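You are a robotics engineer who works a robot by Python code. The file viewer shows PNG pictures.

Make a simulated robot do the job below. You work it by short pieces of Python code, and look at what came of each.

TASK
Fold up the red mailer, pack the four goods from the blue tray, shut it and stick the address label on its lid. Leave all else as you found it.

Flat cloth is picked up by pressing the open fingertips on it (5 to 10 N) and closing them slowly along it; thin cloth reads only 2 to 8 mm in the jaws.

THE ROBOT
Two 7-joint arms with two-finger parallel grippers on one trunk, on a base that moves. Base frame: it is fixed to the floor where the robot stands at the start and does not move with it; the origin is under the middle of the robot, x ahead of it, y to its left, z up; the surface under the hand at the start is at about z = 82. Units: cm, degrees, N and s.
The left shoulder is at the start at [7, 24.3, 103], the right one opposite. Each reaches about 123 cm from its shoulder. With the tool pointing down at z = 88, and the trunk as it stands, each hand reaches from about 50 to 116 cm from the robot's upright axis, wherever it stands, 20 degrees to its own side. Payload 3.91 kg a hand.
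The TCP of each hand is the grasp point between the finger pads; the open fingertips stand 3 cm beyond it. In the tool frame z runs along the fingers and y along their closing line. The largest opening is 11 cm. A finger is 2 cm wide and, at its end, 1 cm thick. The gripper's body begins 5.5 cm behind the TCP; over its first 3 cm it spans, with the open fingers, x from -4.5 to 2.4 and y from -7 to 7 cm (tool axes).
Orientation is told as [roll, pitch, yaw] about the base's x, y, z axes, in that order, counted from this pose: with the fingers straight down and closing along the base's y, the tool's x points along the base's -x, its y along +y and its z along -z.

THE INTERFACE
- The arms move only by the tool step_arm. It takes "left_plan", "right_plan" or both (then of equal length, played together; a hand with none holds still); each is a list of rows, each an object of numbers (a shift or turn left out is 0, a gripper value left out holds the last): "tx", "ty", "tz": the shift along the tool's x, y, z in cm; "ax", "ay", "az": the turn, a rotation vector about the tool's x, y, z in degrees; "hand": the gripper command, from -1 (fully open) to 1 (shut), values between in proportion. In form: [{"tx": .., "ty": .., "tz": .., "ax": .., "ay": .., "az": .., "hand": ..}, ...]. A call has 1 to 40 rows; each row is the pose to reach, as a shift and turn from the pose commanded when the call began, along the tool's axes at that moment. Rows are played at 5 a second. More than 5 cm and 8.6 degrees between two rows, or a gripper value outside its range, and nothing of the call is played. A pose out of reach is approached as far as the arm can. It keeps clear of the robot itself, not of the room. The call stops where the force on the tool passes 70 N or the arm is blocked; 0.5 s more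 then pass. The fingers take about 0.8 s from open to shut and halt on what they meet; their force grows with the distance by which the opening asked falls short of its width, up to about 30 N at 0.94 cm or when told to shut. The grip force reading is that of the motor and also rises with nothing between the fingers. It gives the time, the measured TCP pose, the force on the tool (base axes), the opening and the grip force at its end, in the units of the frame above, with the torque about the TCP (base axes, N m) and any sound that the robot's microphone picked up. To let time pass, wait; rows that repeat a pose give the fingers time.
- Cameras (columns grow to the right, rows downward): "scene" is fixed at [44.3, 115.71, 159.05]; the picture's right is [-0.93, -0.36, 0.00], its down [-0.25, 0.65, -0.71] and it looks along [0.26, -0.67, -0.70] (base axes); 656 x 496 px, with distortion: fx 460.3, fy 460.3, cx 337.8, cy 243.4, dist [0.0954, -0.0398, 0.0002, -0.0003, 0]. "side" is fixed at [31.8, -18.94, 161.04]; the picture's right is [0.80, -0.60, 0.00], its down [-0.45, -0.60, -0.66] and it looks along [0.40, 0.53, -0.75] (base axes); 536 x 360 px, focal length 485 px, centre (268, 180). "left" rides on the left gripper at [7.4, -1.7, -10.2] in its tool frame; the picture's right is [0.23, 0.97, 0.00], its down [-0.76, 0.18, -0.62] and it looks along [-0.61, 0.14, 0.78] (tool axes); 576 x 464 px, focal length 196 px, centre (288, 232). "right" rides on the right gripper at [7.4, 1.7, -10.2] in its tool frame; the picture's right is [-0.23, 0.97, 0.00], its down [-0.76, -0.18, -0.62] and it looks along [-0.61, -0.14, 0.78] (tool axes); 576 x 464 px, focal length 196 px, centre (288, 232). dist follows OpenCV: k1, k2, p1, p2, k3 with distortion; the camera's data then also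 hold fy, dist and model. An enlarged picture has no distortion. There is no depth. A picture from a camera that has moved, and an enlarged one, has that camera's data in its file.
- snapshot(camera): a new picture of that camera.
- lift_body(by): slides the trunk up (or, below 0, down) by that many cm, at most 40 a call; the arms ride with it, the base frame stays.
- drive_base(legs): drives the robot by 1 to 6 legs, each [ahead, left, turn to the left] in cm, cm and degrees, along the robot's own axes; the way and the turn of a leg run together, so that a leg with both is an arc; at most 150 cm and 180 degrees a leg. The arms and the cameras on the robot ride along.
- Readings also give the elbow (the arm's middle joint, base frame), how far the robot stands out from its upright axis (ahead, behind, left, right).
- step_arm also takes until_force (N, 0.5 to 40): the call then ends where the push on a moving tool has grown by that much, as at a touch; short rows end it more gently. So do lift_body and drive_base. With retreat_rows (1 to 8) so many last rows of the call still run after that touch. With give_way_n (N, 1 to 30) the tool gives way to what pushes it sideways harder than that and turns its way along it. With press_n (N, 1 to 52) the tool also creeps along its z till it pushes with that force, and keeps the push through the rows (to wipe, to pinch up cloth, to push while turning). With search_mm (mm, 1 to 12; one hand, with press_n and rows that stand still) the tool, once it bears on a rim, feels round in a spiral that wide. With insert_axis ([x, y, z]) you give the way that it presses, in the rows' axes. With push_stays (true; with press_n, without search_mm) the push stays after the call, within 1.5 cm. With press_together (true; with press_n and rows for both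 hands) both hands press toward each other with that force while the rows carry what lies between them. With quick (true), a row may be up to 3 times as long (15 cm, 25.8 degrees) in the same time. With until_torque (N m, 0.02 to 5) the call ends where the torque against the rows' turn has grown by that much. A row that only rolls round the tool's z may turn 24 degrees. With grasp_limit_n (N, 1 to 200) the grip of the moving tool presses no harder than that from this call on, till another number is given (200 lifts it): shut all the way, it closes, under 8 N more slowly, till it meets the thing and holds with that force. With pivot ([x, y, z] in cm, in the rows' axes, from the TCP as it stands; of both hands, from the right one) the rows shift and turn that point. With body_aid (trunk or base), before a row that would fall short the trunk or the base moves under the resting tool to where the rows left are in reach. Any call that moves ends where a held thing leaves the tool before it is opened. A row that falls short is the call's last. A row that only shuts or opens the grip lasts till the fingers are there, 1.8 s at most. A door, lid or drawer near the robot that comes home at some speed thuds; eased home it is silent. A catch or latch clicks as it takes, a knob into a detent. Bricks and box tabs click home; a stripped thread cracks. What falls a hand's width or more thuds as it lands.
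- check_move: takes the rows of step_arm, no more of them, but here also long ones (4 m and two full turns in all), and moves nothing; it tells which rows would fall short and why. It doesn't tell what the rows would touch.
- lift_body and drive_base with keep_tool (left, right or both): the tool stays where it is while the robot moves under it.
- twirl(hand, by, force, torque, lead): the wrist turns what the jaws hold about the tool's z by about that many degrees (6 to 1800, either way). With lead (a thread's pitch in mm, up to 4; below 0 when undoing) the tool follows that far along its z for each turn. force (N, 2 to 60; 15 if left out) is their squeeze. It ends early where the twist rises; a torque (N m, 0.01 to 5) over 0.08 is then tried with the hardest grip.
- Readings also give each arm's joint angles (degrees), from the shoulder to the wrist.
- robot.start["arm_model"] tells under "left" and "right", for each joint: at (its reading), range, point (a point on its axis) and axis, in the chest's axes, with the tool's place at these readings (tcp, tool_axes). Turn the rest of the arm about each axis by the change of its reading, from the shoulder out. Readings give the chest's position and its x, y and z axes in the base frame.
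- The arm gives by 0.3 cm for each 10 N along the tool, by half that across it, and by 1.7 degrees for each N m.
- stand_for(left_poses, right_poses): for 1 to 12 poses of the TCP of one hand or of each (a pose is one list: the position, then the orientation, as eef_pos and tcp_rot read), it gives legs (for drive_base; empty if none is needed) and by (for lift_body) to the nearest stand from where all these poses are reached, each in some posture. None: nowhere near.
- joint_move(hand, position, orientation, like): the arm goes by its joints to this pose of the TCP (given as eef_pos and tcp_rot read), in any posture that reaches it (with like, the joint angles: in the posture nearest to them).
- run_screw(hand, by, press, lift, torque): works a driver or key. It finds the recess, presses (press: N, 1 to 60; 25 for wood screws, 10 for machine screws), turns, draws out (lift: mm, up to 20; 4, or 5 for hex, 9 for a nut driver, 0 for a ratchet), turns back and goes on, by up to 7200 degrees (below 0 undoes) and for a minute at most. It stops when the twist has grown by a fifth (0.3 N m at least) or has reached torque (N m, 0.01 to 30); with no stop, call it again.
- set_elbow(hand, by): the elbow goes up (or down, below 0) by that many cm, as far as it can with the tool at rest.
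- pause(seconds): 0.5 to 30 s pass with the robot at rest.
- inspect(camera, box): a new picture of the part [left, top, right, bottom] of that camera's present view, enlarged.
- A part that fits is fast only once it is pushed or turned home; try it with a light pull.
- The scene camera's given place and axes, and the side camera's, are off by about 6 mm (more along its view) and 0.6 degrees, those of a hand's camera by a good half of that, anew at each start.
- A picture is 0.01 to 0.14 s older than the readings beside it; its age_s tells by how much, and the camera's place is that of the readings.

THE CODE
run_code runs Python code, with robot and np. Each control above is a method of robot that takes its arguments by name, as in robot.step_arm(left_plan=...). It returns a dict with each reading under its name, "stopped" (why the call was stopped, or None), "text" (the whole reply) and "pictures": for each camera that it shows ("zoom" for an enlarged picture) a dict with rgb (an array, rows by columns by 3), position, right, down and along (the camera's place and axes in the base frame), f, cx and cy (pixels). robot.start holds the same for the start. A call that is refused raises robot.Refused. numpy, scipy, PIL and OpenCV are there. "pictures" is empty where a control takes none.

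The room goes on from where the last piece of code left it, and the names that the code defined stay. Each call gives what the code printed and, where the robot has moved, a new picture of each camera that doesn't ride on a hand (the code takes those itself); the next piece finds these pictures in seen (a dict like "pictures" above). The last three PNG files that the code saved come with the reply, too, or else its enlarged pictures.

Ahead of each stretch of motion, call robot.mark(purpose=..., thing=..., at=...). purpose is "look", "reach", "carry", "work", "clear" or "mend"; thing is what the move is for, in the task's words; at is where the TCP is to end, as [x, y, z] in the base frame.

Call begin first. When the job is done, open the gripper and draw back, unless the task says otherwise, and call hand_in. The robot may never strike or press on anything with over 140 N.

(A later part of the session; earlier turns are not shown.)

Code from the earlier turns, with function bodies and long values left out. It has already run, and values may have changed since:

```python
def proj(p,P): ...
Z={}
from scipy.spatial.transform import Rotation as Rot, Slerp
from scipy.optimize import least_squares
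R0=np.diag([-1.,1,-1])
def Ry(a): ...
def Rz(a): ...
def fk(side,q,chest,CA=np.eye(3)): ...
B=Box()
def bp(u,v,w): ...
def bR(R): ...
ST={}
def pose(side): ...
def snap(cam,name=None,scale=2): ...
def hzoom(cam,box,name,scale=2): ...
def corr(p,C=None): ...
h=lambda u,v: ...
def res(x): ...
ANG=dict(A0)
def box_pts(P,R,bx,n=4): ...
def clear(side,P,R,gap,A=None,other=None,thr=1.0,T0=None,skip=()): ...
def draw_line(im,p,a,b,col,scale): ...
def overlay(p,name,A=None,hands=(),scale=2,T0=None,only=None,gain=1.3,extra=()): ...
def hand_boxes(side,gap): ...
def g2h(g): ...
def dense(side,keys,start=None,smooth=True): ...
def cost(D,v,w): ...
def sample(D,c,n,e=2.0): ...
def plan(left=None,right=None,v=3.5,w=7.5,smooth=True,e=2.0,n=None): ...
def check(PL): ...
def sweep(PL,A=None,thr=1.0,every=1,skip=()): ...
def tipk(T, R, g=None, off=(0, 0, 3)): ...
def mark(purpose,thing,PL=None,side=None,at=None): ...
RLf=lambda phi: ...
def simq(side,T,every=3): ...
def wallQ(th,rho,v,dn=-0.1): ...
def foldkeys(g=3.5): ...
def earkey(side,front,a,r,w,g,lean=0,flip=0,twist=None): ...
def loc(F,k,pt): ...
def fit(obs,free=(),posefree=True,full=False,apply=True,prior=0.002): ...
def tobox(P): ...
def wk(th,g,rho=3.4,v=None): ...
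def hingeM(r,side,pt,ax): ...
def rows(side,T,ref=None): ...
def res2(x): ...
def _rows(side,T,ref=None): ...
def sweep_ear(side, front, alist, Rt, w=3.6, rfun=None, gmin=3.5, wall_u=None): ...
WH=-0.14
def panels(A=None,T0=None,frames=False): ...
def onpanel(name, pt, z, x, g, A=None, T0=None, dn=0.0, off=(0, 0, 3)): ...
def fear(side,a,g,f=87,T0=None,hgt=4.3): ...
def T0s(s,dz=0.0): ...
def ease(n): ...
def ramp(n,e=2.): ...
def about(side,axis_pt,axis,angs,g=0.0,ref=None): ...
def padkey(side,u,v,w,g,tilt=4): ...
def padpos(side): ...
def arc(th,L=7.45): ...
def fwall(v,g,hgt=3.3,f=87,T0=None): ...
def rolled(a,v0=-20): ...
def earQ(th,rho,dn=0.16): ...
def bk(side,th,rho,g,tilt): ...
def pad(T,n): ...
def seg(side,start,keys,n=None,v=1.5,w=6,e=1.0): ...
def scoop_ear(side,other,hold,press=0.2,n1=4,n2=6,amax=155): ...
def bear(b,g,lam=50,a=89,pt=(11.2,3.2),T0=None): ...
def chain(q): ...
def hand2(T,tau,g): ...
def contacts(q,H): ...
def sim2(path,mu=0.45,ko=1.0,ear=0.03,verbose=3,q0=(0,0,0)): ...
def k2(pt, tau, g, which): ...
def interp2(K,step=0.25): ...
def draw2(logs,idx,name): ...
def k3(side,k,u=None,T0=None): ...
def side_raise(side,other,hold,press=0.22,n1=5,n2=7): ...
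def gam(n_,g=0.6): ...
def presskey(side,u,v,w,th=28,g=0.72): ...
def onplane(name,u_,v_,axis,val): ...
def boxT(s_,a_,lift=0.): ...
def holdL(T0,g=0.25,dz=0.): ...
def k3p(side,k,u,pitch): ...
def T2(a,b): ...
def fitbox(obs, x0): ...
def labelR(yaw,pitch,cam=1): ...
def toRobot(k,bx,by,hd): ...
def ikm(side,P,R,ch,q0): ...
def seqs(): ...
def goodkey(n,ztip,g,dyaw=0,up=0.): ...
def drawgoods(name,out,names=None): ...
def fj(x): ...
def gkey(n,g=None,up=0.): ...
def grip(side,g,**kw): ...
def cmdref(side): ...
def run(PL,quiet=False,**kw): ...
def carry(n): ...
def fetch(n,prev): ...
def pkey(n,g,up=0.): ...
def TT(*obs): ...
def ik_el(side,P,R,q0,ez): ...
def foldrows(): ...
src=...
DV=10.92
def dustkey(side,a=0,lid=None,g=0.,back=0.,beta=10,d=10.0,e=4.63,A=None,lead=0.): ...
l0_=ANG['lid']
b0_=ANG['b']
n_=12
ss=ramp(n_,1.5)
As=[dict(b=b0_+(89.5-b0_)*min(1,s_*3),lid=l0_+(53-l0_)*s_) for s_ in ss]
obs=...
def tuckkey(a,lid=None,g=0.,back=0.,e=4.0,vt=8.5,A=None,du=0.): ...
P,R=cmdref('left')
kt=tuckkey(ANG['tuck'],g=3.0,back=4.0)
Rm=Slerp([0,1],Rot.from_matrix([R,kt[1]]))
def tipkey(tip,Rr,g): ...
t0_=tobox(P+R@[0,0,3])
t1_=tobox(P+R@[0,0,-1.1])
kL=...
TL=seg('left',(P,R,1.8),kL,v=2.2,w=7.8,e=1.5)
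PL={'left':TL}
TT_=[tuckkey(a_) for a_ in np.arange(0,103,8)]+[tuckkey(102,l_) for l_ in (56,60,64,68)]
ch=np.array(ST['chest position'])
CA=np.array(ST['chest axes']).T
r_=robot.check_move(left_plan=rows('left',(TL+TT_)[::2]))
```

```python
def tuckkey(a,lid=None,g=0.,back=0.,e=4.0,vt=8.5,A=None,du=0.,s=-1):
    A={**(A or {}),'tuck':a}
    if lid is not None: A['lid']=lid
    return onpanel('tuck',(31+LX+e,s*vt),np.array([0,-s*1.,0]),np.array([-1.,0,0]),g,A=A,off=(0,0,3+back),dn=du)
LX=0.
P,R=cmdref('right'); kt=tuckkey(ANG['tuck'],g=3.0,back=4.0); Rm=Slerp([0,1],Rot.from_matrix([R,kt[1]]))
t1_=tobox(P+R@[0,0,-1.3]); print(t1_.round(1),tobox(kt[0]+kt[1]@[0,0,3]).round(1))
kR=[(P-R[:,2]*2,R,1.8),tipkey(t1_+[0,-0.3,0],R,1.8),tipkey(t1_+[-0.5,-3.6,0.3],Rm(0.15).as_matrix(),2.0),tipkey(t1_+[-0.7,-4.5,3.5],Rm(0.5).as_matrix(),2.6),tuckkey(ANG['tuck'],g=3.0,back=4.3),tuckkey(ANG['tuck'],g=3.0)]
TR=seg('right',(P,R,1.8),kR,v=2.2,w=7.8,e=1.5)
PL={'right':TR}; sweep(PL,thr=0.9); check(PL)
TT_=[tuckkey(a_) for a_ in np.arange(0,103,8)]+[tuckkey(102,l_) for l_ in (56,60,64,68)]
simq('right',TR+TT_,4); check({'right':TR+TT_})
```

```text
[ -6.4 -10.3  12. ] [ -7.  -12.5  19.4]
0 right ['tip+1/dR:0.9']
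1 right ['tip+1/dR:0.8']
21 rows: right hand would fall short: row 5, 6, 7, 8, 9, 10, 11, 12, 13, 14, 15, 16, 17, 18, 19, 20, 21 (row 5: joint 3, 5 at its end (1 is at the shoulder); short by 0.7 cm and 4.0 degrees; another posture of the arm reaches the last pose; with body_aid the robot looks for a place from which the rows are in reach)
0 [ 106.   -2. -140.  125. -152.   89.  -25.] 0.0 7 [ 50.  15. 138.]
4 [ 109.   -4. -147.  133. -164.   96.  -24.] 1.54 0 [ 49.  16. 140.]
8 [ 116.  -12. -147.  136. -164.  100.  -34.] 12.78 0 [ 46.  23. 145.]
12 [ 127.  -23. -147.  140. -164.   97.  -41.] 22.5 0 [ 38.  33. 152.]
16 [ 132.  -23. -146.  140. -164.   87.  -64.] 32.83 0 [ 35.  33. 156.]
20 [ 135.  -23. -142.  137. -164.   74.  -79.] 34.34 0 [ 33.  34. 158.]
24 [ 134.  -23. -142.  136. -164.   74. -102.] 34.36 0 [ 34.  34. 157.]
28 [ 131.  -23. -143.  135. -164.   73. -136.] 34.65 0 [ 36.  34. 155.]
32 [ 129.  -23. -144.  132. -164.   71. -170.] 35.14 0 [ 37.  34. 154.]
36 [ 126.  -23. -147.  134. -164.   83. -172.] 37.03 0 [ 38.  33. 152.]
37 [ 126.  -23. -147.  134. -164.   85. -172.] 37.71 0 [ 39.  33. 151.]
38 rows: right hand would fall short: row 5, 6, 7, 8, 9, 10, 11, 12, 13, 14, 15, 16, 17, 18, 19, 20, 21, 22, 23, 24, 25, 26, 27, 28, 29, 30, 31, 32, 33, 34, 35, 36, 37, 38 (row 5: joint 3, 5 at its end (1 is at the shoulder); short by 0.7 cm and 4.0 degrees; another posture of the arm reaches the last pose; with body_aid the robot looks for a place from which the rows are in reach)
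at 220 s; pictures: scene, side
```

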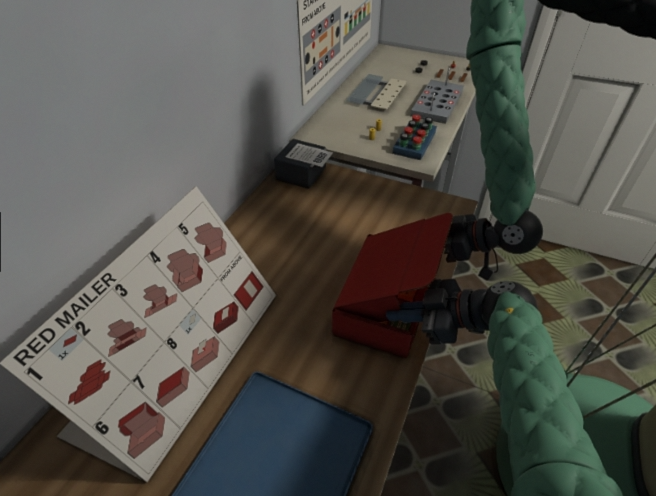

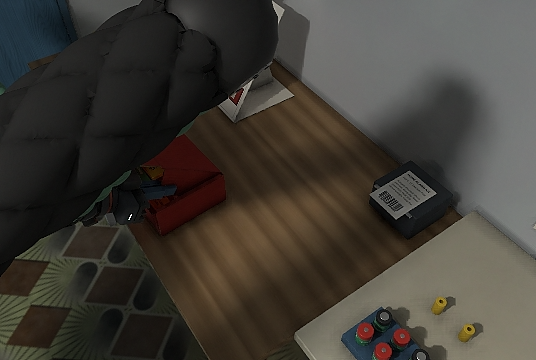

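```python
def wrap(q): q=np.array(q,float); q[[2,4,6]]=(q[[2,4,6]]+180)%360-180; return q
for nm_,k_ in (('now',cmdref('right')),('start',tuckkey(0)),('end',tuckkey(102,68))):
    q=np.array(ST['right_joint angles']) if nm_=='now' else np.array([70,45,-90,120,-30,30,40.])
    print(nm_)
    for ez in (98,105,112,119,126,133,140):
        q,e_=ik_el('right',k_[0],k_[1],q,ez); print('  ',ez,wrap(q).round(0),round(e_,2),fk('right',q,ch,CA)[2][3].round(0))
```

```text
now
   98 [ 58.  24. -94. 124. 174. 101. -81.] 0.0 [40. -8. 98.]
   105 [  68.   22. -103.  124. -179.  101.  -71.] 0.0 [ 45.  -7. 105.]
   112 [  77.   20. -112.  124. -173.  101.  -62.] 0.0 [ 48.  -5. 112.]
   119 [  86.   16. -120.  124. -167.   99.  -52.] 0.0 [ 50.  -1. 119.]
   126 [  94.   11. -128.  124. -162.   96.  -42.] 0.0 [ 51.   3. 126.]
   133 [ 101.    4. -135.  124. -156.   92.  -32.] 0.0 [ 51.   9. 133.]
   140 [ 109.   -5. -143.  124. -150.   86.  -20.] 0.0 [ 49.  18. 140.]
start
   98 [ 48.  43. -73. 117. -37.  22.  44.] 0.0 [ 29. -24.  98.]
   105 [ 61.  45. -87. 117.  -7.  19.  18.] 0.0 [ 33. -25. 105.]
   112 [  73.   44. -102.  117.   24.   20.  -10.] 0.0 [ 36. -25. 112.]
   119 [  84.   41. -116.  117.   48.   26.  -30.] 0.0 [ 40. -23. 119.]
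   126 [  94.   36. -129.  117.   63.   34.  -41.] 0.0 [ 42. -19. 126.]
   133 [ 103.   29. -140.  117.   74.   44.  -48.] 0.0 [ 45. -14. 133.]
   140 [ 111.   19. -152.  117.   83.   57.  -51.] 0.0 [ 47.  -5. 140.]
end
   98 [  50.   42.  -84.  110.  -13.   24. -103.] 0.0 [ 30. -23.  98.]
   105 [  63.   42. -100.  110.   17.   24. -129.] 0.0 [ 35. -23. 105.]
   112 [  75.   39. -115.  110.   41.   29. -149.] 0.0 [ 39. -21. 112.]
   119 [  86.   34. -130.  110.   59.   38. -162.] 0.0 [ 43. -17. 119.]
   126 [  95.   25. -143.  110.   72.   49. -169.] 0.0 [ 47. -11. 126.]
   133 [ 102.   13. -157.  110.   84.   64. -173.] 0.0 [ 50.   0. 133.]
   140 [ 108.  -11. -176.  110.  100.   90. -172.] 0.64 [ 49.  21. 138.]
at 220 s; pictures: none, as the robot has not moved
```

```python
def tuckkey(a,lid=None,g=0.,back=0.,e=4.0,vt=8.5,A=None,du=0.,s=1):
    A={**(A or {}),'tuck':a}
    if lid is not None: A['lid']=lid
    return onpanel('tuck',(31+LX+e,s*vt),np.array([0,-s*1.,0]),np.array([-1.,0,0]),g,A=A,off=(0,0,3+back),dn=du)
P,R=cmdref('left'); a0_=ANG['tuck']+1; kt=tuckkey(a0_,g=3.0,back=4.0); Rm=Slerp([0,1],Rot.from_matrix([R,kt[1]]))
t1_=tobox(P+R@[0,0,-1.3])
kL=[(P-R[:,2]*2,R,2.0),tipkey(t1_+[0,0.3,0],R,2.0),tipkey(t1_+[-0.5,3.6,0.3],Rm(0.15).as_matrix(),2.2),tipkey(t1_+[-0.7,4.5,3.5],Rm(0.5).as_matrix(),2.6),tuckkey(a0_,g=3.0,back=4.3,e=4.25),tuckkey(a0_,g=3.0,e=4.25)]
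TL=seg('left',(P,R,2.0),kL,v=2.0,w=7.5,e=1.5)
PL={'left':TL}; sweep(PL,thr=0.8); check(PL)
mark('clear','left dust flap',at=P); r=run({'left':[(P,R,2.0)]},quiet=True)
mark('reach','tuck flap of the red mailer',PL); r=run(PL)
snap('left','a2'); gam('a2',0.6); overlay(Z['a2'],'o1',gain=1.7,only=('lid','tuck','dL','oL','f','dR'))
hzoom('scene',[300,150,480,370],'m1'); gam('m1',0.65)
```

```text
22 rows: every row is in reach
t 225.7 stopped: None
  left [48.98, 63.33, 97.62] [90.1, -35.4, -179.0] F [0.7, -0.3, -0.3] T [-0.01, 0.03, -0.02] w 3.03 g 0.0 q [106, 71, -141, 116, -161, -52, 170] el [17, 109, 127]
  right [51.46, 41.49, 89.64] [11.8, -61.8, -13.5] F [0.9, -0.8, 1.8] T [-0.06, 0.04, -0.01] w 0.2 g 30.0 q [107, -2, -139, 125, -152, 90, -24] el [50, 14, 138]
  >> left joints allow a turn about the tool's z of: [340.0, 0.0]
  off left [-0.1   0.03 -0.12] 0.1
at 226 s; pictures: scene, side, a2.png, o1.png, m1.png
```

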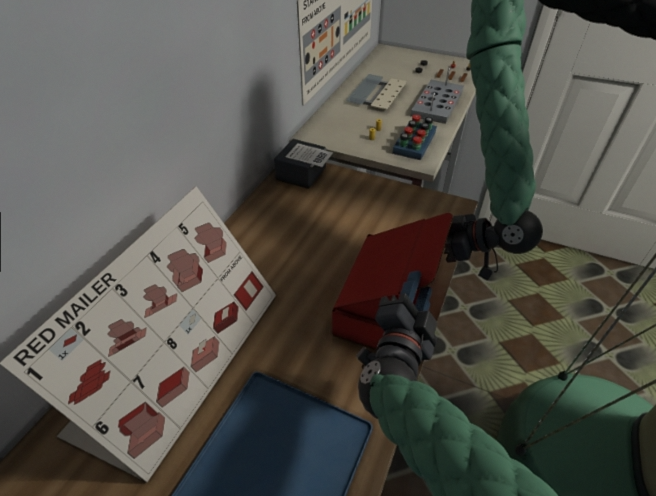

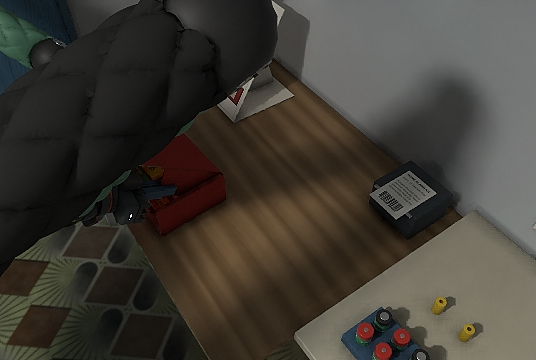

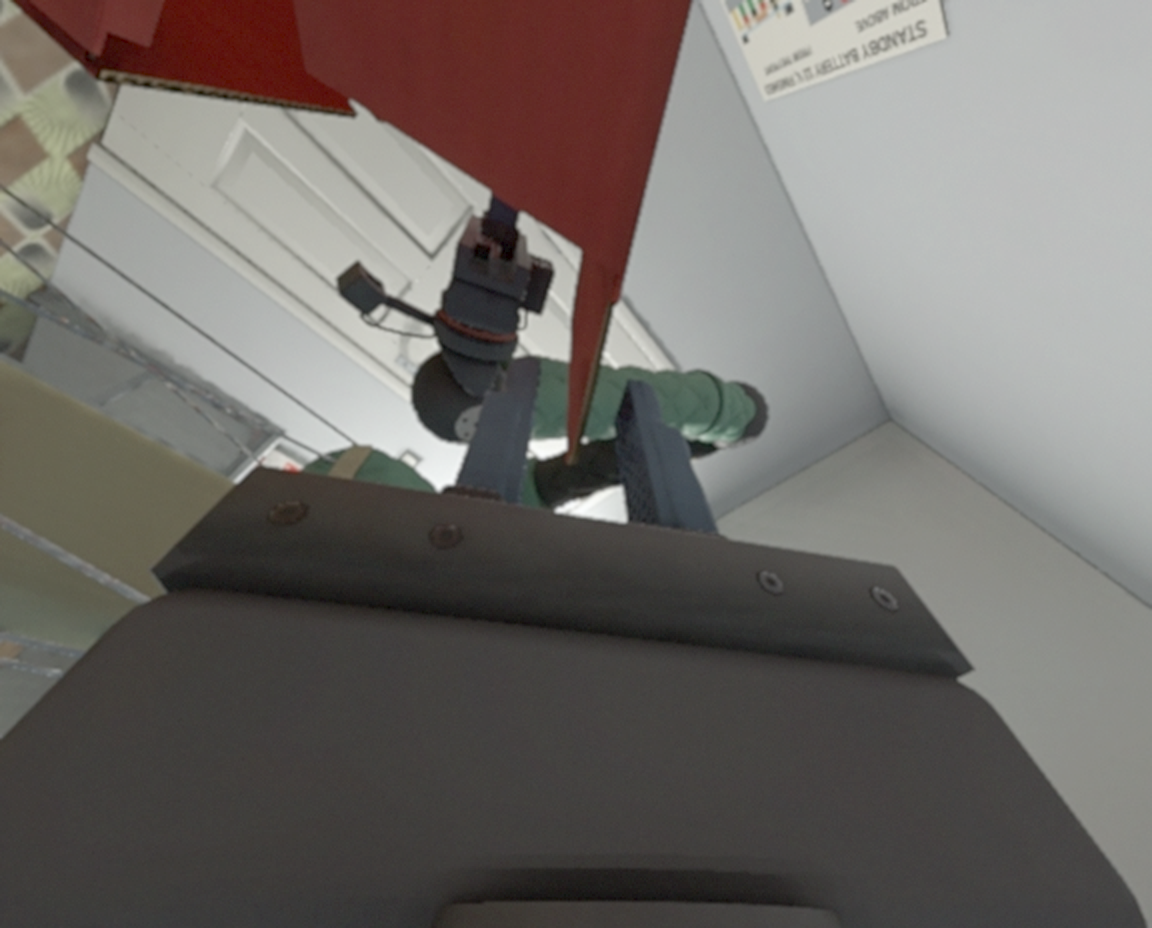

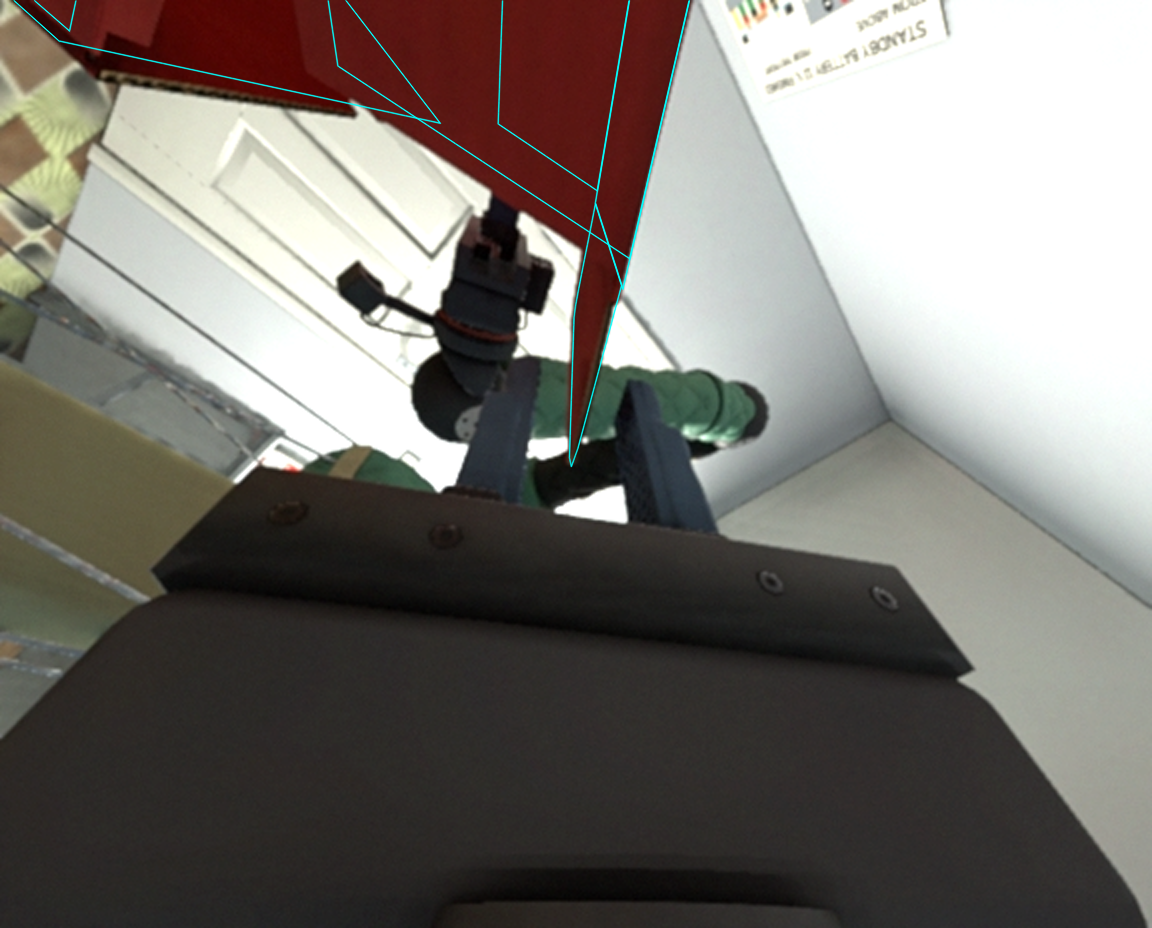

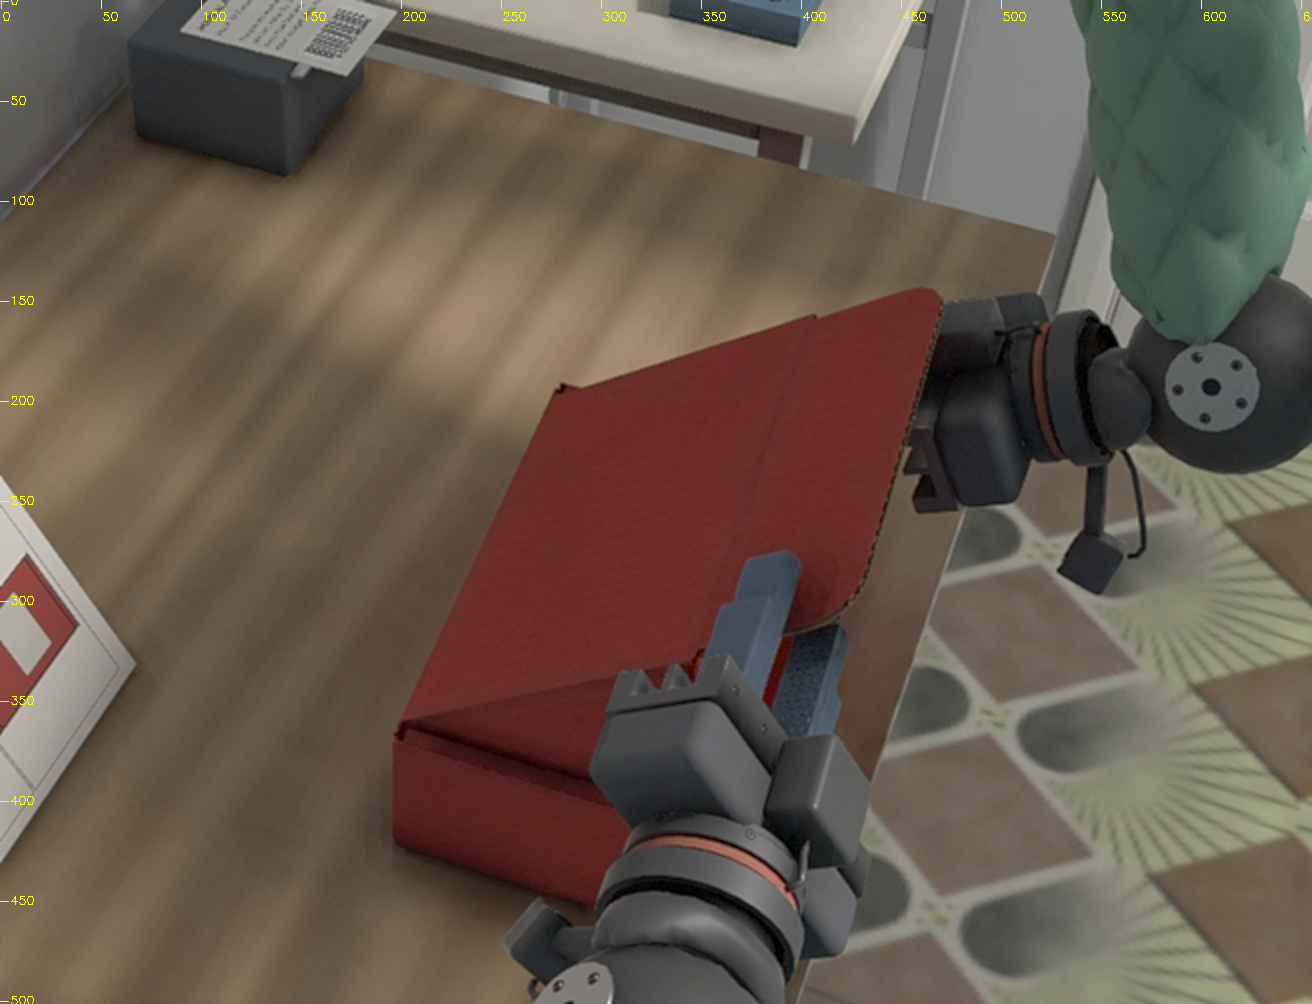

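```python
hzoom('left',[10,0,200,110],'n1'); gam('n1',0.5); hzoom('left',[230,95,380,245],'n2'); gam('n2',0.6)
```

```text
at 226 s; pictures: n1.png, n2.png
```

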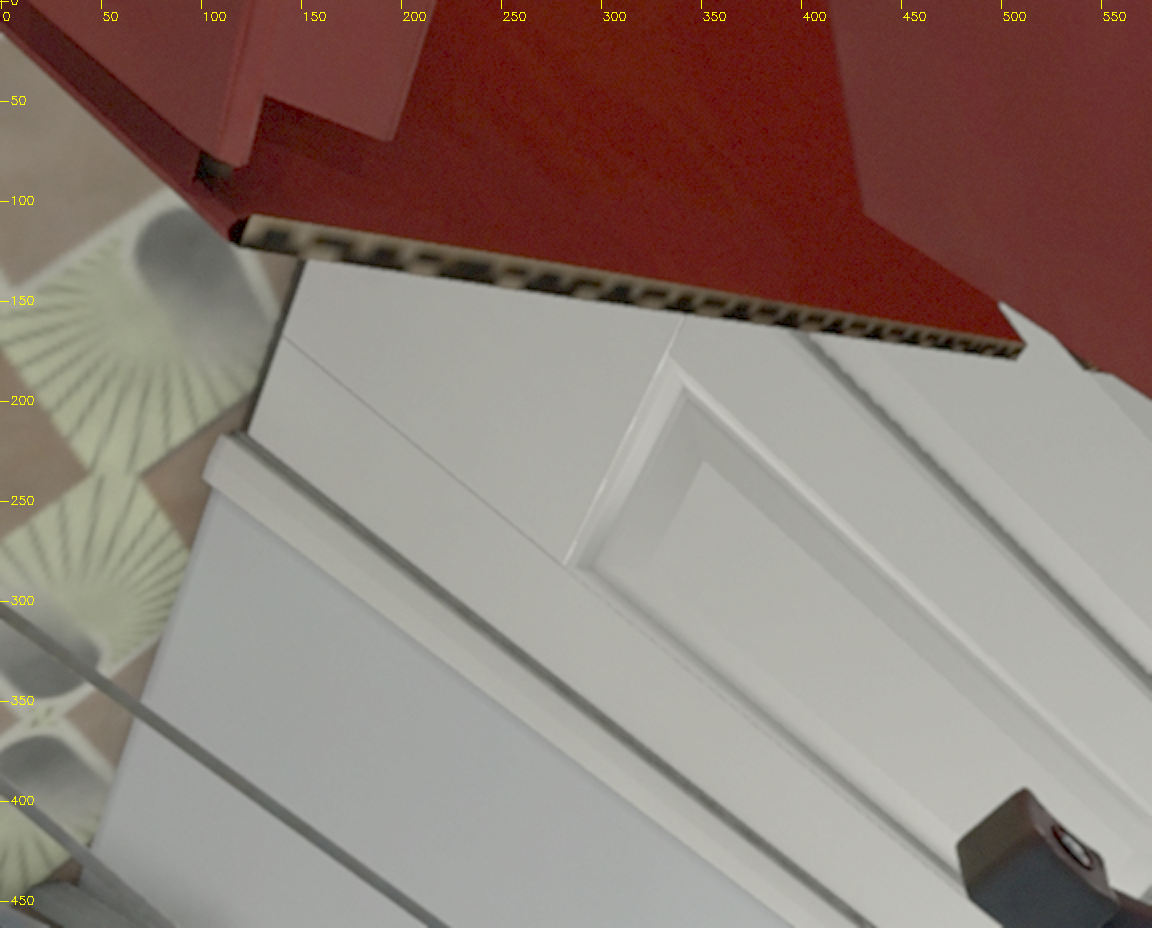

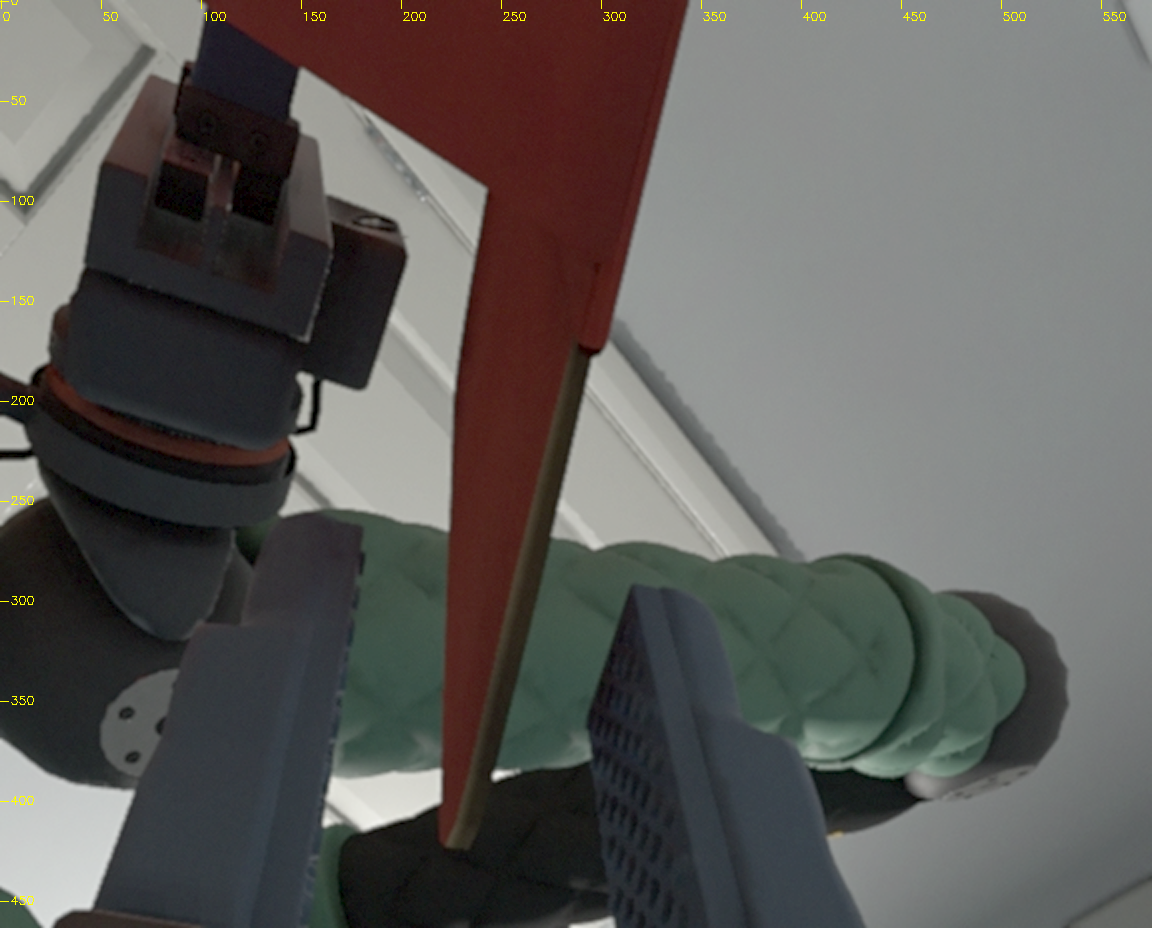

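```python
F_,G_=panels(frames=True)
def lidc(Pb):
    X=F_['lid'][0].T@(bp(*Pb)-F_['lid'][1]); return np.array([X[0]-15.75,X[2]-WH]).round(2)
for nm_,pic,uv,vv in [('lid corner','n2',(592,352),10.95),('flap root','n2',(597,264),11.05),('flap edge','n2',(488,187),11.1),('flap edge','n2',(300,66),11.15),('flap corner','n1',(864,213),11.35),('flap bottom','n1',(832,0),11.35),('tuck tip','n2',(456,848),9.7)]:
    X=onplane(pic,*uv,1,vv); print(nm_,X.round(2),'d,e',lidc(X))
for nm_,uv,vv in [('fwall top inner L',(255,215),11.7),('fwall top outer L',(240,246),11.7),('outer wall top front',(248,160),11.95),('spine front inner',(392,140),11.3),('spine front outer',(265,96),11.95),('fwall notch',(1025,345),1.5)]:
    print(nm_,onplane('n1',*uv,1,vv).round(2))
Pl_,Rl_=pose('left'); q_=corr(Z['n2'])
for off,uv in [((1,-1.515,3),(362,528)),((1,1.515,3),(635,587)),((-1,1.515,3),(588,718))]: print(proj(q_,Pl_+Rl_@np.array(off))[0]*2,uv)
print('tips in lid coords',lidc(tobox(Pl_+Rl_@[0,0,3])),tobox(Pl_+Rl_@[0,0,3]).round(2), 'hinge',tobox(loc(F_,'lid',(15.75,0,WH))).round(2))
hzoom('right',[200,40,576,200],'n3'); gam('n3',0.5)
```

```text
lid corner [-4.16 10.95 17.2 ] d,e [15.64  0.09]
flap root [-3.7  11.05 16.68] d,e [14.95  0.22]
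flap edge [-3.98 11.1  15.69] d,e [14.55  1.16]
flap edge [-4.47 11.15 14.21] d,e [14.01  2.63]
flap corner [-5.79 11.35 10.08] d,e [12.48  6.68]
flap bottom [-5.08 11.35  9.57] d,e [11.61  6.64]
tuck tip [-9.23  9.7  21.08] d,e [22.02  0.21]
fwall top inner L [-8.35 11.7   7.85]
fwall top outer L [-8.58 11.7   7.82]
outer wall top front [-7.97 11.95  7.94]
spine front inner [-7.58 11.3   8.05]
spine front outer [-7.6  11.95  7.94]
fwall notch [-8.33  1.5   7.84]
[364.6545502  512.90725941] (362, 528)
[625.13771732 569.50239923] (635, 587)
[577.19534216 714.0674034 ] (588, 718)
tips in lid coords [19.5   0.39] [-7.36  8.53 19.37] hinge [ 8.14 -0.    7.54]
at 226 s; pictures: n3.png
```

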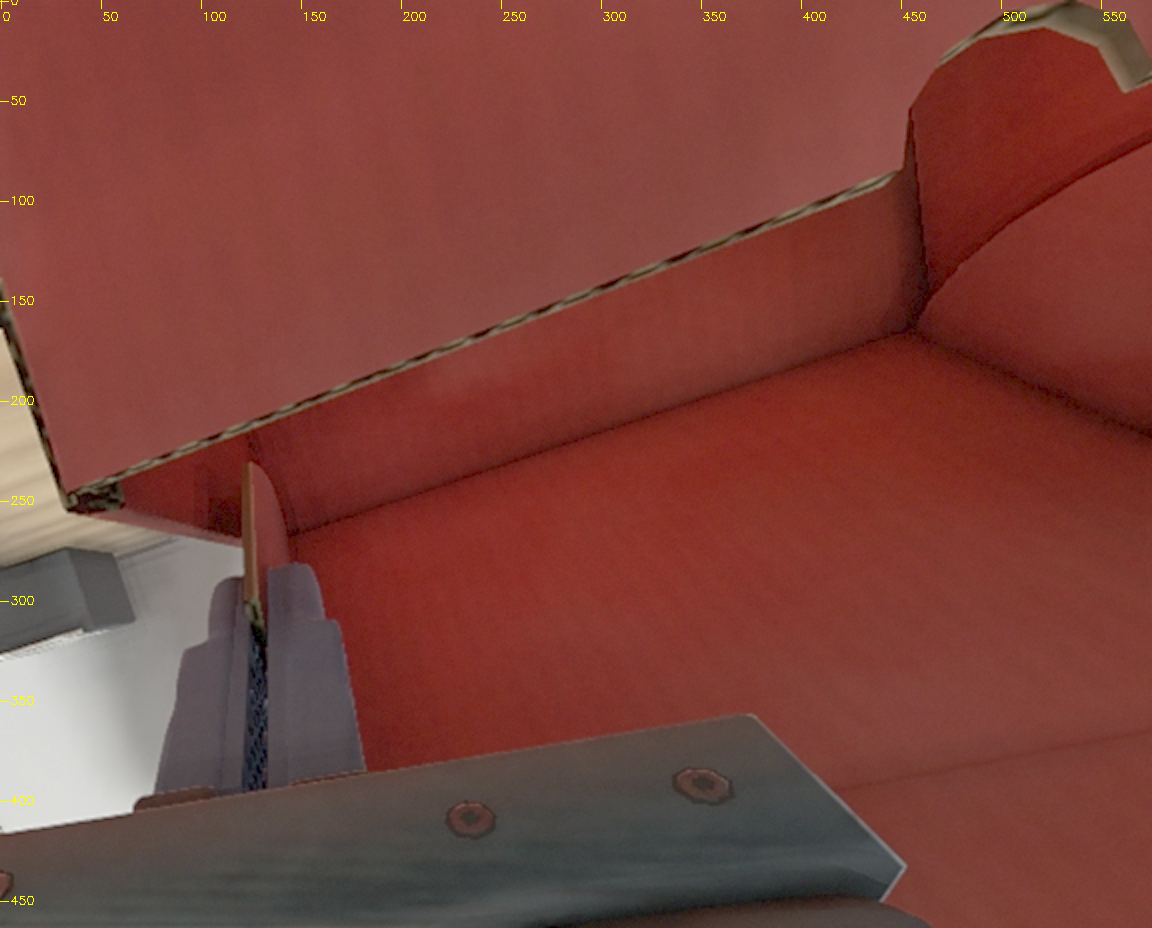

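```python
src=src.replace('(31,','(31.3,').replace('(30.3,','(30.6,').replace('(28,','(28.2,').replace('-15.47','-15.75'); exec(src)
LX=0.3; ANG.update(dL=88,f=87.5)
Pl_,Rl_=pose('left'); F_,G_=panels(frames=True)
Xt=F_['tuck'][0].T@(Pl_+Rl_@[0,0,3]-F_['tuck'][1]); print('tips in tuck coords',Xt.round(2)); ES=Xt[0]-31.3
a0_=3.0
def tk(a,lid=None,g=0.,**kw): return tuckkey(a,lid,g=g,e=ES,**kw)
print((tk(a0_)[0]-Pl_).round(2))
P,R=cmdref('right'); t1_=tobox(P+R@[0,0,-1.3]); Rh=bR(Ry(-12)@R0); Rm=Slerp([0,1],Rot.from_matrix([R,Rh]))
kR=[(P-R[:,2]*2,R,2.0),tipkey(t1_+[0,-0.3,0],R,2.0),tipkey(t1_+[0,-3.5,0.2],Rm(0.04).as_matrix(),1.6),tipkey(t1_+[0.6,-7,1.5],Rm(0.2).as_matrix(),1.0),tipkey((-3.5,-15.5,19),Rm(0.65).as_matrix(),0.3),tipkey((-2.2,-10,19.3),Rm(0.9).as_matrix(),0.),tipkey((-2.0,-4,18.2),Rh,0.)]
TR=seg('right',(P,R,2.0),kR,v=2.2,w=6,e=1.5); print(len(TR))
nw=7; aa=a0_+(103-a0_)*ramp(16,1.5)
TL=[tk(a0_)]*nw+[tk(a_) for a_ in aa]; TR=pad(TR,len(TL)); TL=pad(TL,len(TR))
AT=[a0_]*nw+list(aa)+[103]*10
for i in range(len(TR)):
    c_=clear('right',*TR[i],A={'tuck':AT[i],'dR':90},thr=1.0,other=('left',*TL[i]))+['L:'+x for x in clear('left',*TL[i],A={'tuck':AT[i]},thr=0.6,skip=('tuck',))]
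    if c_: print(i,round(AT[i]),c_)
PL={'left':TL,'right':TR}; check(PL)
check({'left':TL+[tk(103,l_) for l_ in (55,58,61,64,67,69)]})
```

```text
tips in tuck coords [35.26  8.53  0.1 ]
[ 0.11 -0.03  0.15]
17
0 3 ['tip-1/dR:0.2', 'fin-1/dR:0.8']
1 3 ['tip-1/dR:0.3']
20 95 ['L:tip-1/dL:0.5', 'L:fin-1/dL:0.5']
21 100 ['L:tip-1/dL:0.2', 'L:fin-1/dL:0.4']
22 103 ['L:tip-1/dL:0.0', 'L:fin-1/dL:0.4']
23 rows: every row is in reach
29 rows: every row is in reach
at 226 s; pictures: scene, side
```

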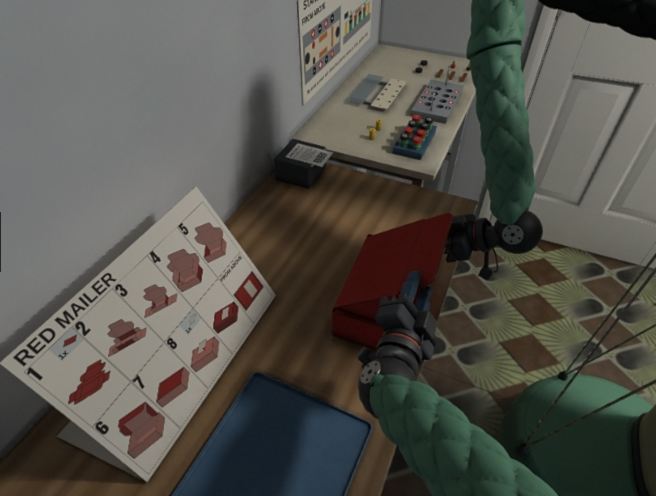

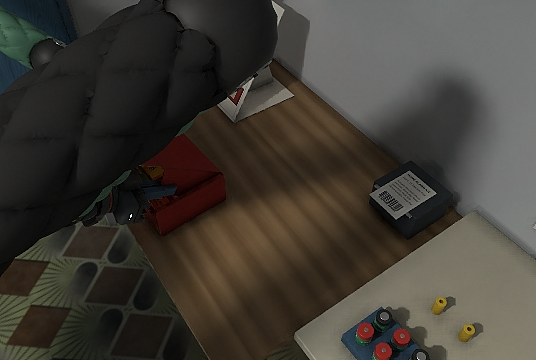

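```python
mark('work','tuck flap of the red mailer',PL,'left')
r=run({'left':[(*cmdref('left'),0.)],'right':[(P,R,2.0)]},quiet=True); print(ST['left_gripper_width'],ST['left_grip_force'],ST['left_contact_force'])
r=run(PL)
ANG.update(tuck=102,dR=88)
snap('left','a2'); gam('a2',0.55); overlay(Z['a2'],'o1',gain=1.9,only=('lid','tuck','dL','oL','f'))
hzoom('scene',[310,190,470,370],'m1'); gam('m1',0.6)
```

```text
0.18 30.0 [-0.2, 0.5, 1.8]
t 231.4 stopped: None
  left [50.54, 63.44, 91.89] [89.2, 63.7, -179.6] F [-0.1, 0.2, -0.6] T [0.13, 0.28, 0.02] w 0.18 g 30.0 q [89, 70, -127, 111, -165, -53, 70] el [19, 109, 122]
  right [54.0, 47.61, 99.13] [-0.2, -12.1, 1.3] F [-0.1, 0.7, -0.1] T [0.02, 0.03, 0.01] w 0.0 g 20.1 q [115, 8, -123, 113, -90, 57, -81] el [47, 5, 146]
  >> left joints allow a turn about the tool's z of: [240.0, -110.0] | right joints allow a turn about the tool's z of: [250.0, -90.0]
  off left [-0.07  0.11 -0.01] 0.9
  off right [ 0.01 -0.27 -0.25] 0.3
at 231 s; pictures: scene, side, a2.png, o1.png, m1.png
```

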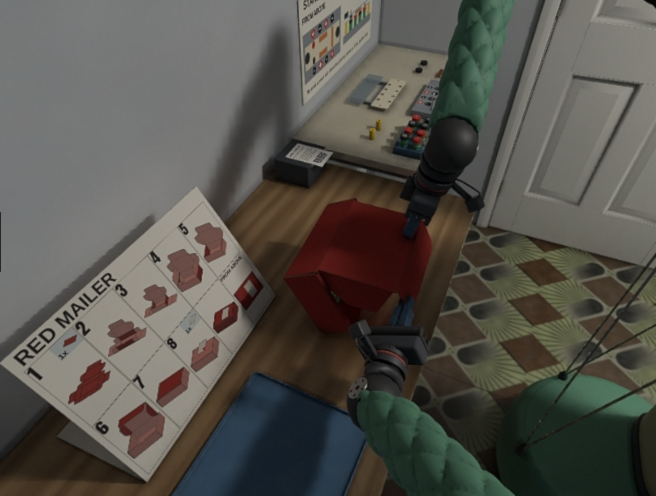

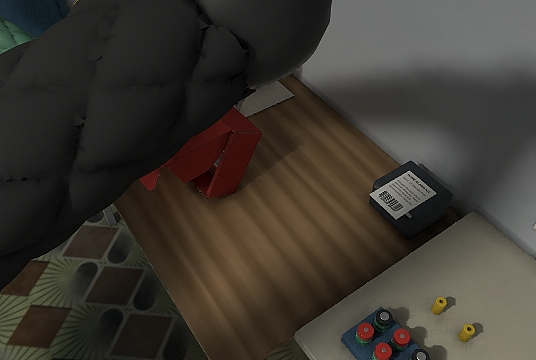

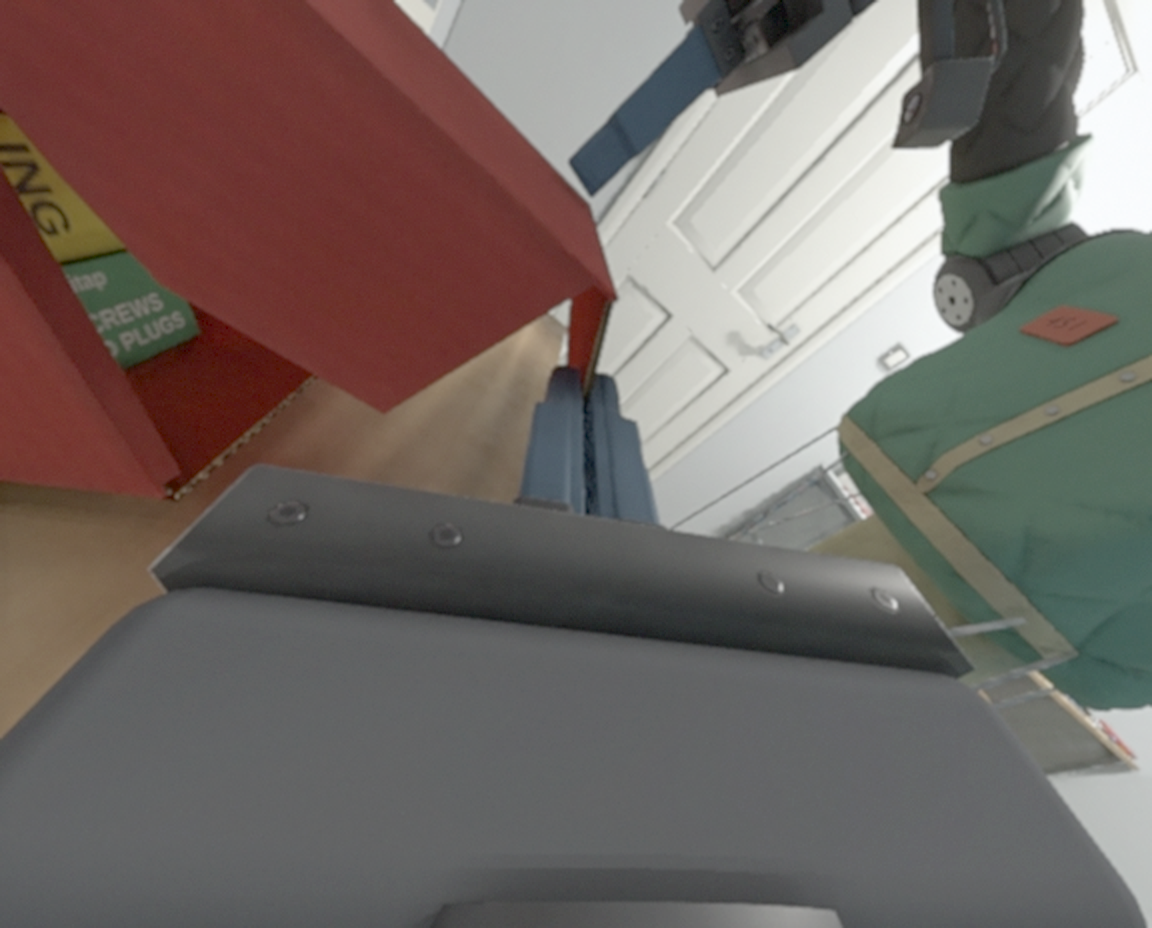

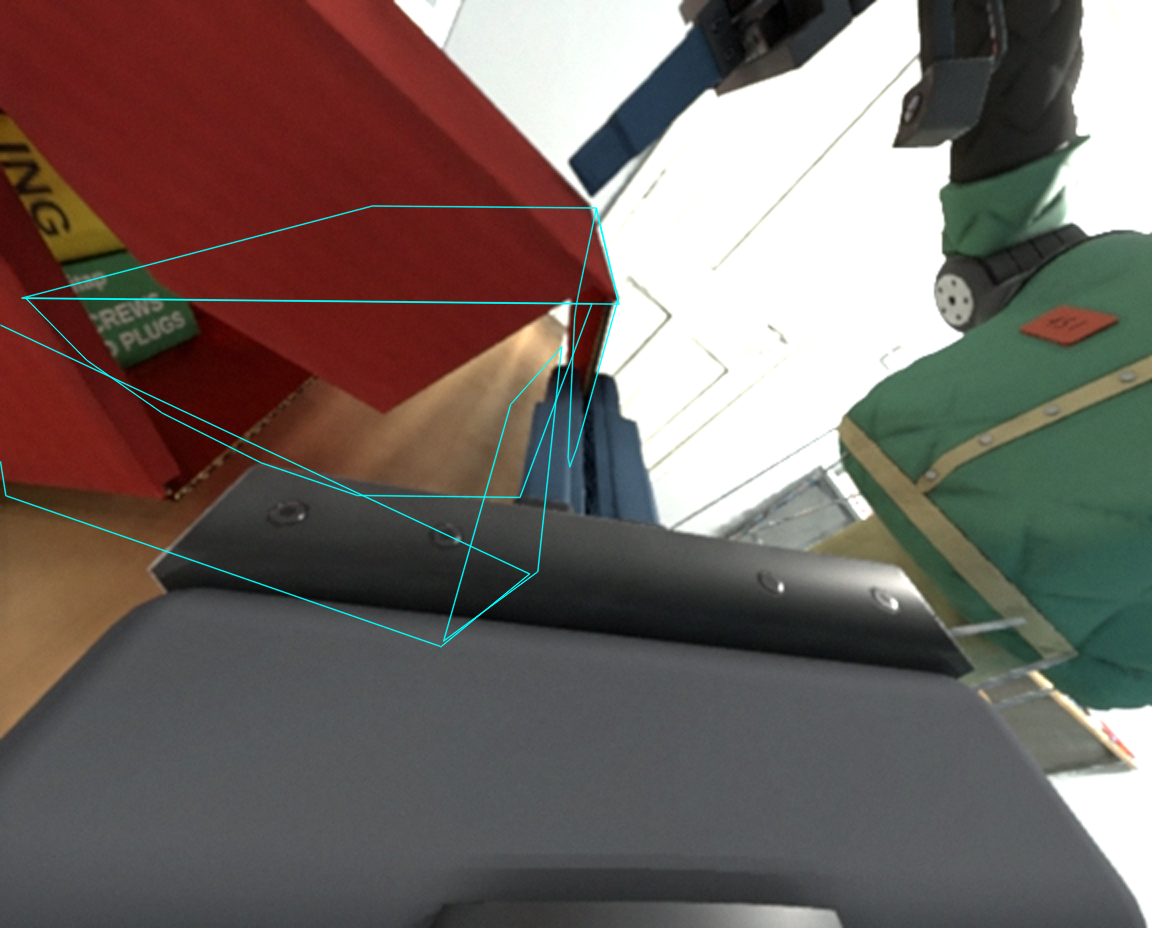

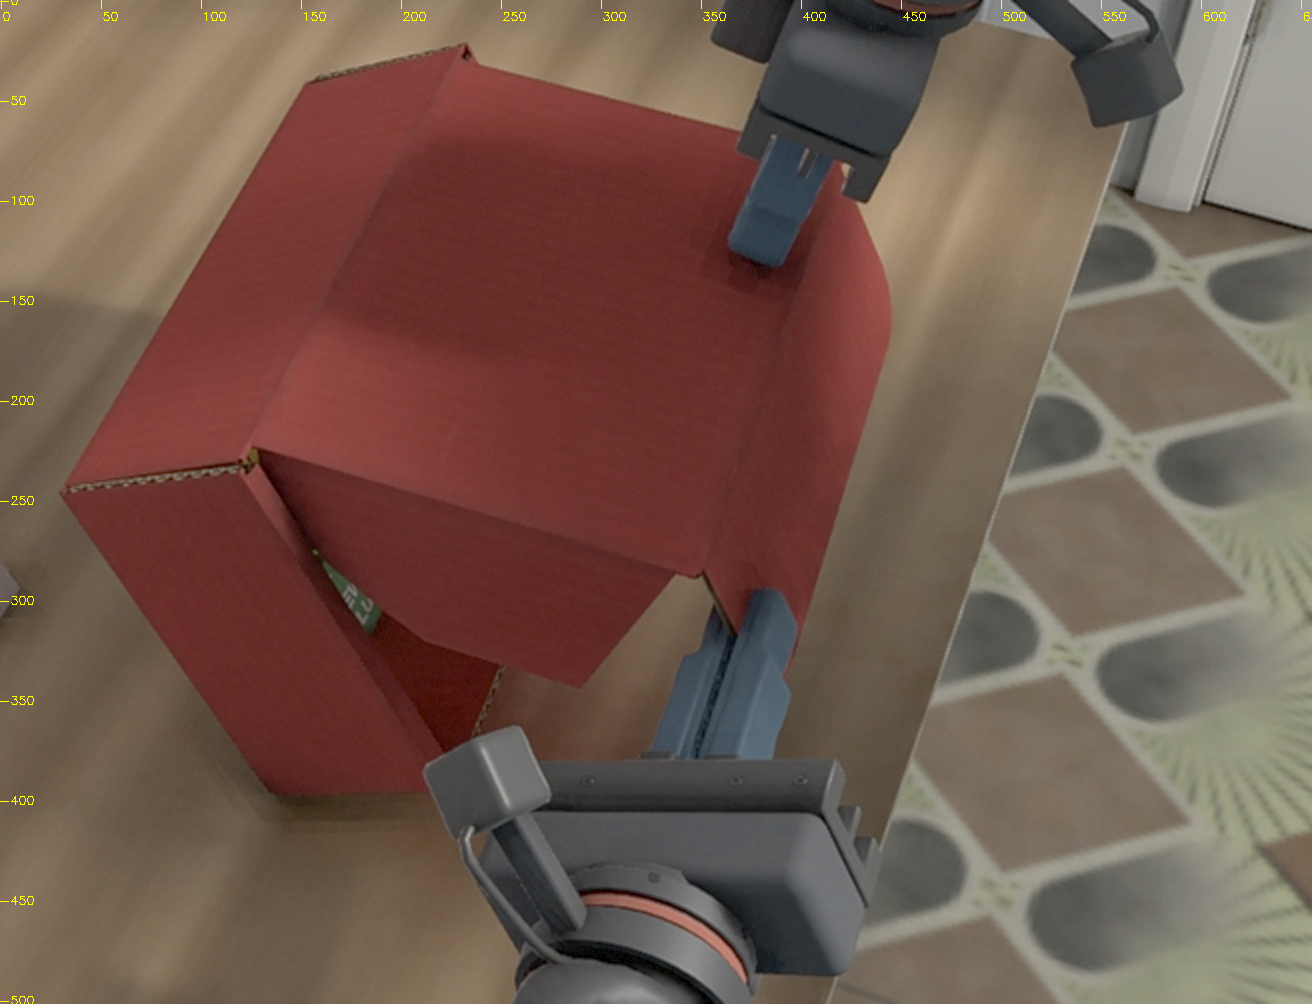

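```python
hzoom('side',[130,80,290,215],'m2'); gam('m2',0.6); snap('right','a3'); gam('a3',0.6)
obs=[('m1',62,492,'base',(8.1,12.1,-0.2)),('m1',245,468,'oL',(8.02,19.72)),('m1',272,793,'base',(-8.05,12.12,-0.2)),('m1',305,83,'base',(8.1,-12.1,-0.2)),('m1',466,46,'oR',(8.02,-19.72)),
('m1',256,449,'lid',(15.75,DV)),('m1',703,575,'lid',(31.3,DV)),('m1',581,687,'dL',(28.2,17.62)),('m1',675,574,'dL',(30.6,DV)),
('a2',172,497,'f',(-15.75,11.7)),('a2',617,297,'lid',(31.3,DV)),('a2',385,412,'dL',(28.2,17.62)),('a2',592,207,'lid',(31.3,-DV))]
cc={k_:corr(Z[k_]) for k_ in ('m1','a2')}
def boxtilt(ue,al,dv=0.,dy=0.,dw=0.):
    Rb=Rz(B.yaw+dy)@Ry(-al); e_=bp(ue,dv,-0.27+dw); return (Rb,e_-Rb@np.array([-8.15,0,-0.27]))
def ft(x):
    T0=boxtilt(*x[:5]); A=dict(lid=x[5],dL=x[6],b=x[7]); F,G=panels(A,T0,True); o=[]
    for k_,u_,v_,pn,pt in obs:
        X=loc(F,pn,pt); q=cc[k_]; o+=list((proj(q,X)[0]-h(u_,v_))*np.linalg.norm(X-q['position'])/q['f']*10)
    return np.r_[o,(x[7]-88)*0.3]
s_=least_squares(ft,[8,55,0,0,0,40,80,88]); XT=s_.x; print(XT.round(2),s_.fun.round(1))
T0_=boxtilt(*XT[:5]); F_,G_=panels(dict(lid=XT[5],b=XT[7]),T0_,True)
print('lid hinge',tobox(loc(F_,'lid',(15.75,0,WH))).round(2),'tuck hinge',tobox(loc(F_,'lid',(31.3,0,WH))).round(2),'lid incl',180-XT[7]-XT[5]-XT[1])
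Pl_,Rl_=pose('left'); print('L tips',tobox(Pl_+Rl_@[0,0,3]).round(2),'hinge from hand',tobox(Pl_+Rl_@[ES,0,3]).round(2),'R tips',tobox(pose('right')[0]+pose('right')[1]@[0,0,3]).round(2))
```

```text
[10.76 61.9   0.    0.19 -0.31 31.86 83.5  87.68] [-0.8  0.9 -0.4  1.4 -0.3  1.1  0.5 -2.4  0.4  1.1 -2.4 -0.6 -1.   1.3
  0.8  0.4  1.8 -2.2  0.6 -1.4 -1.1  1.5  0.2  0.2  0.7 -0.5 -0.1]
lid hinge [11.66  0.   17.68] tuck hinge [-3.88 -0.05 17.29] lid incl -1.44063313581308
L tips [-5.8   8.61 13.62] hinge from hand [-4.04  8.6  17.17] R tips [-1.99 -4.28 17.95]
at 231 s; pictures: m2.png, a3.png
```

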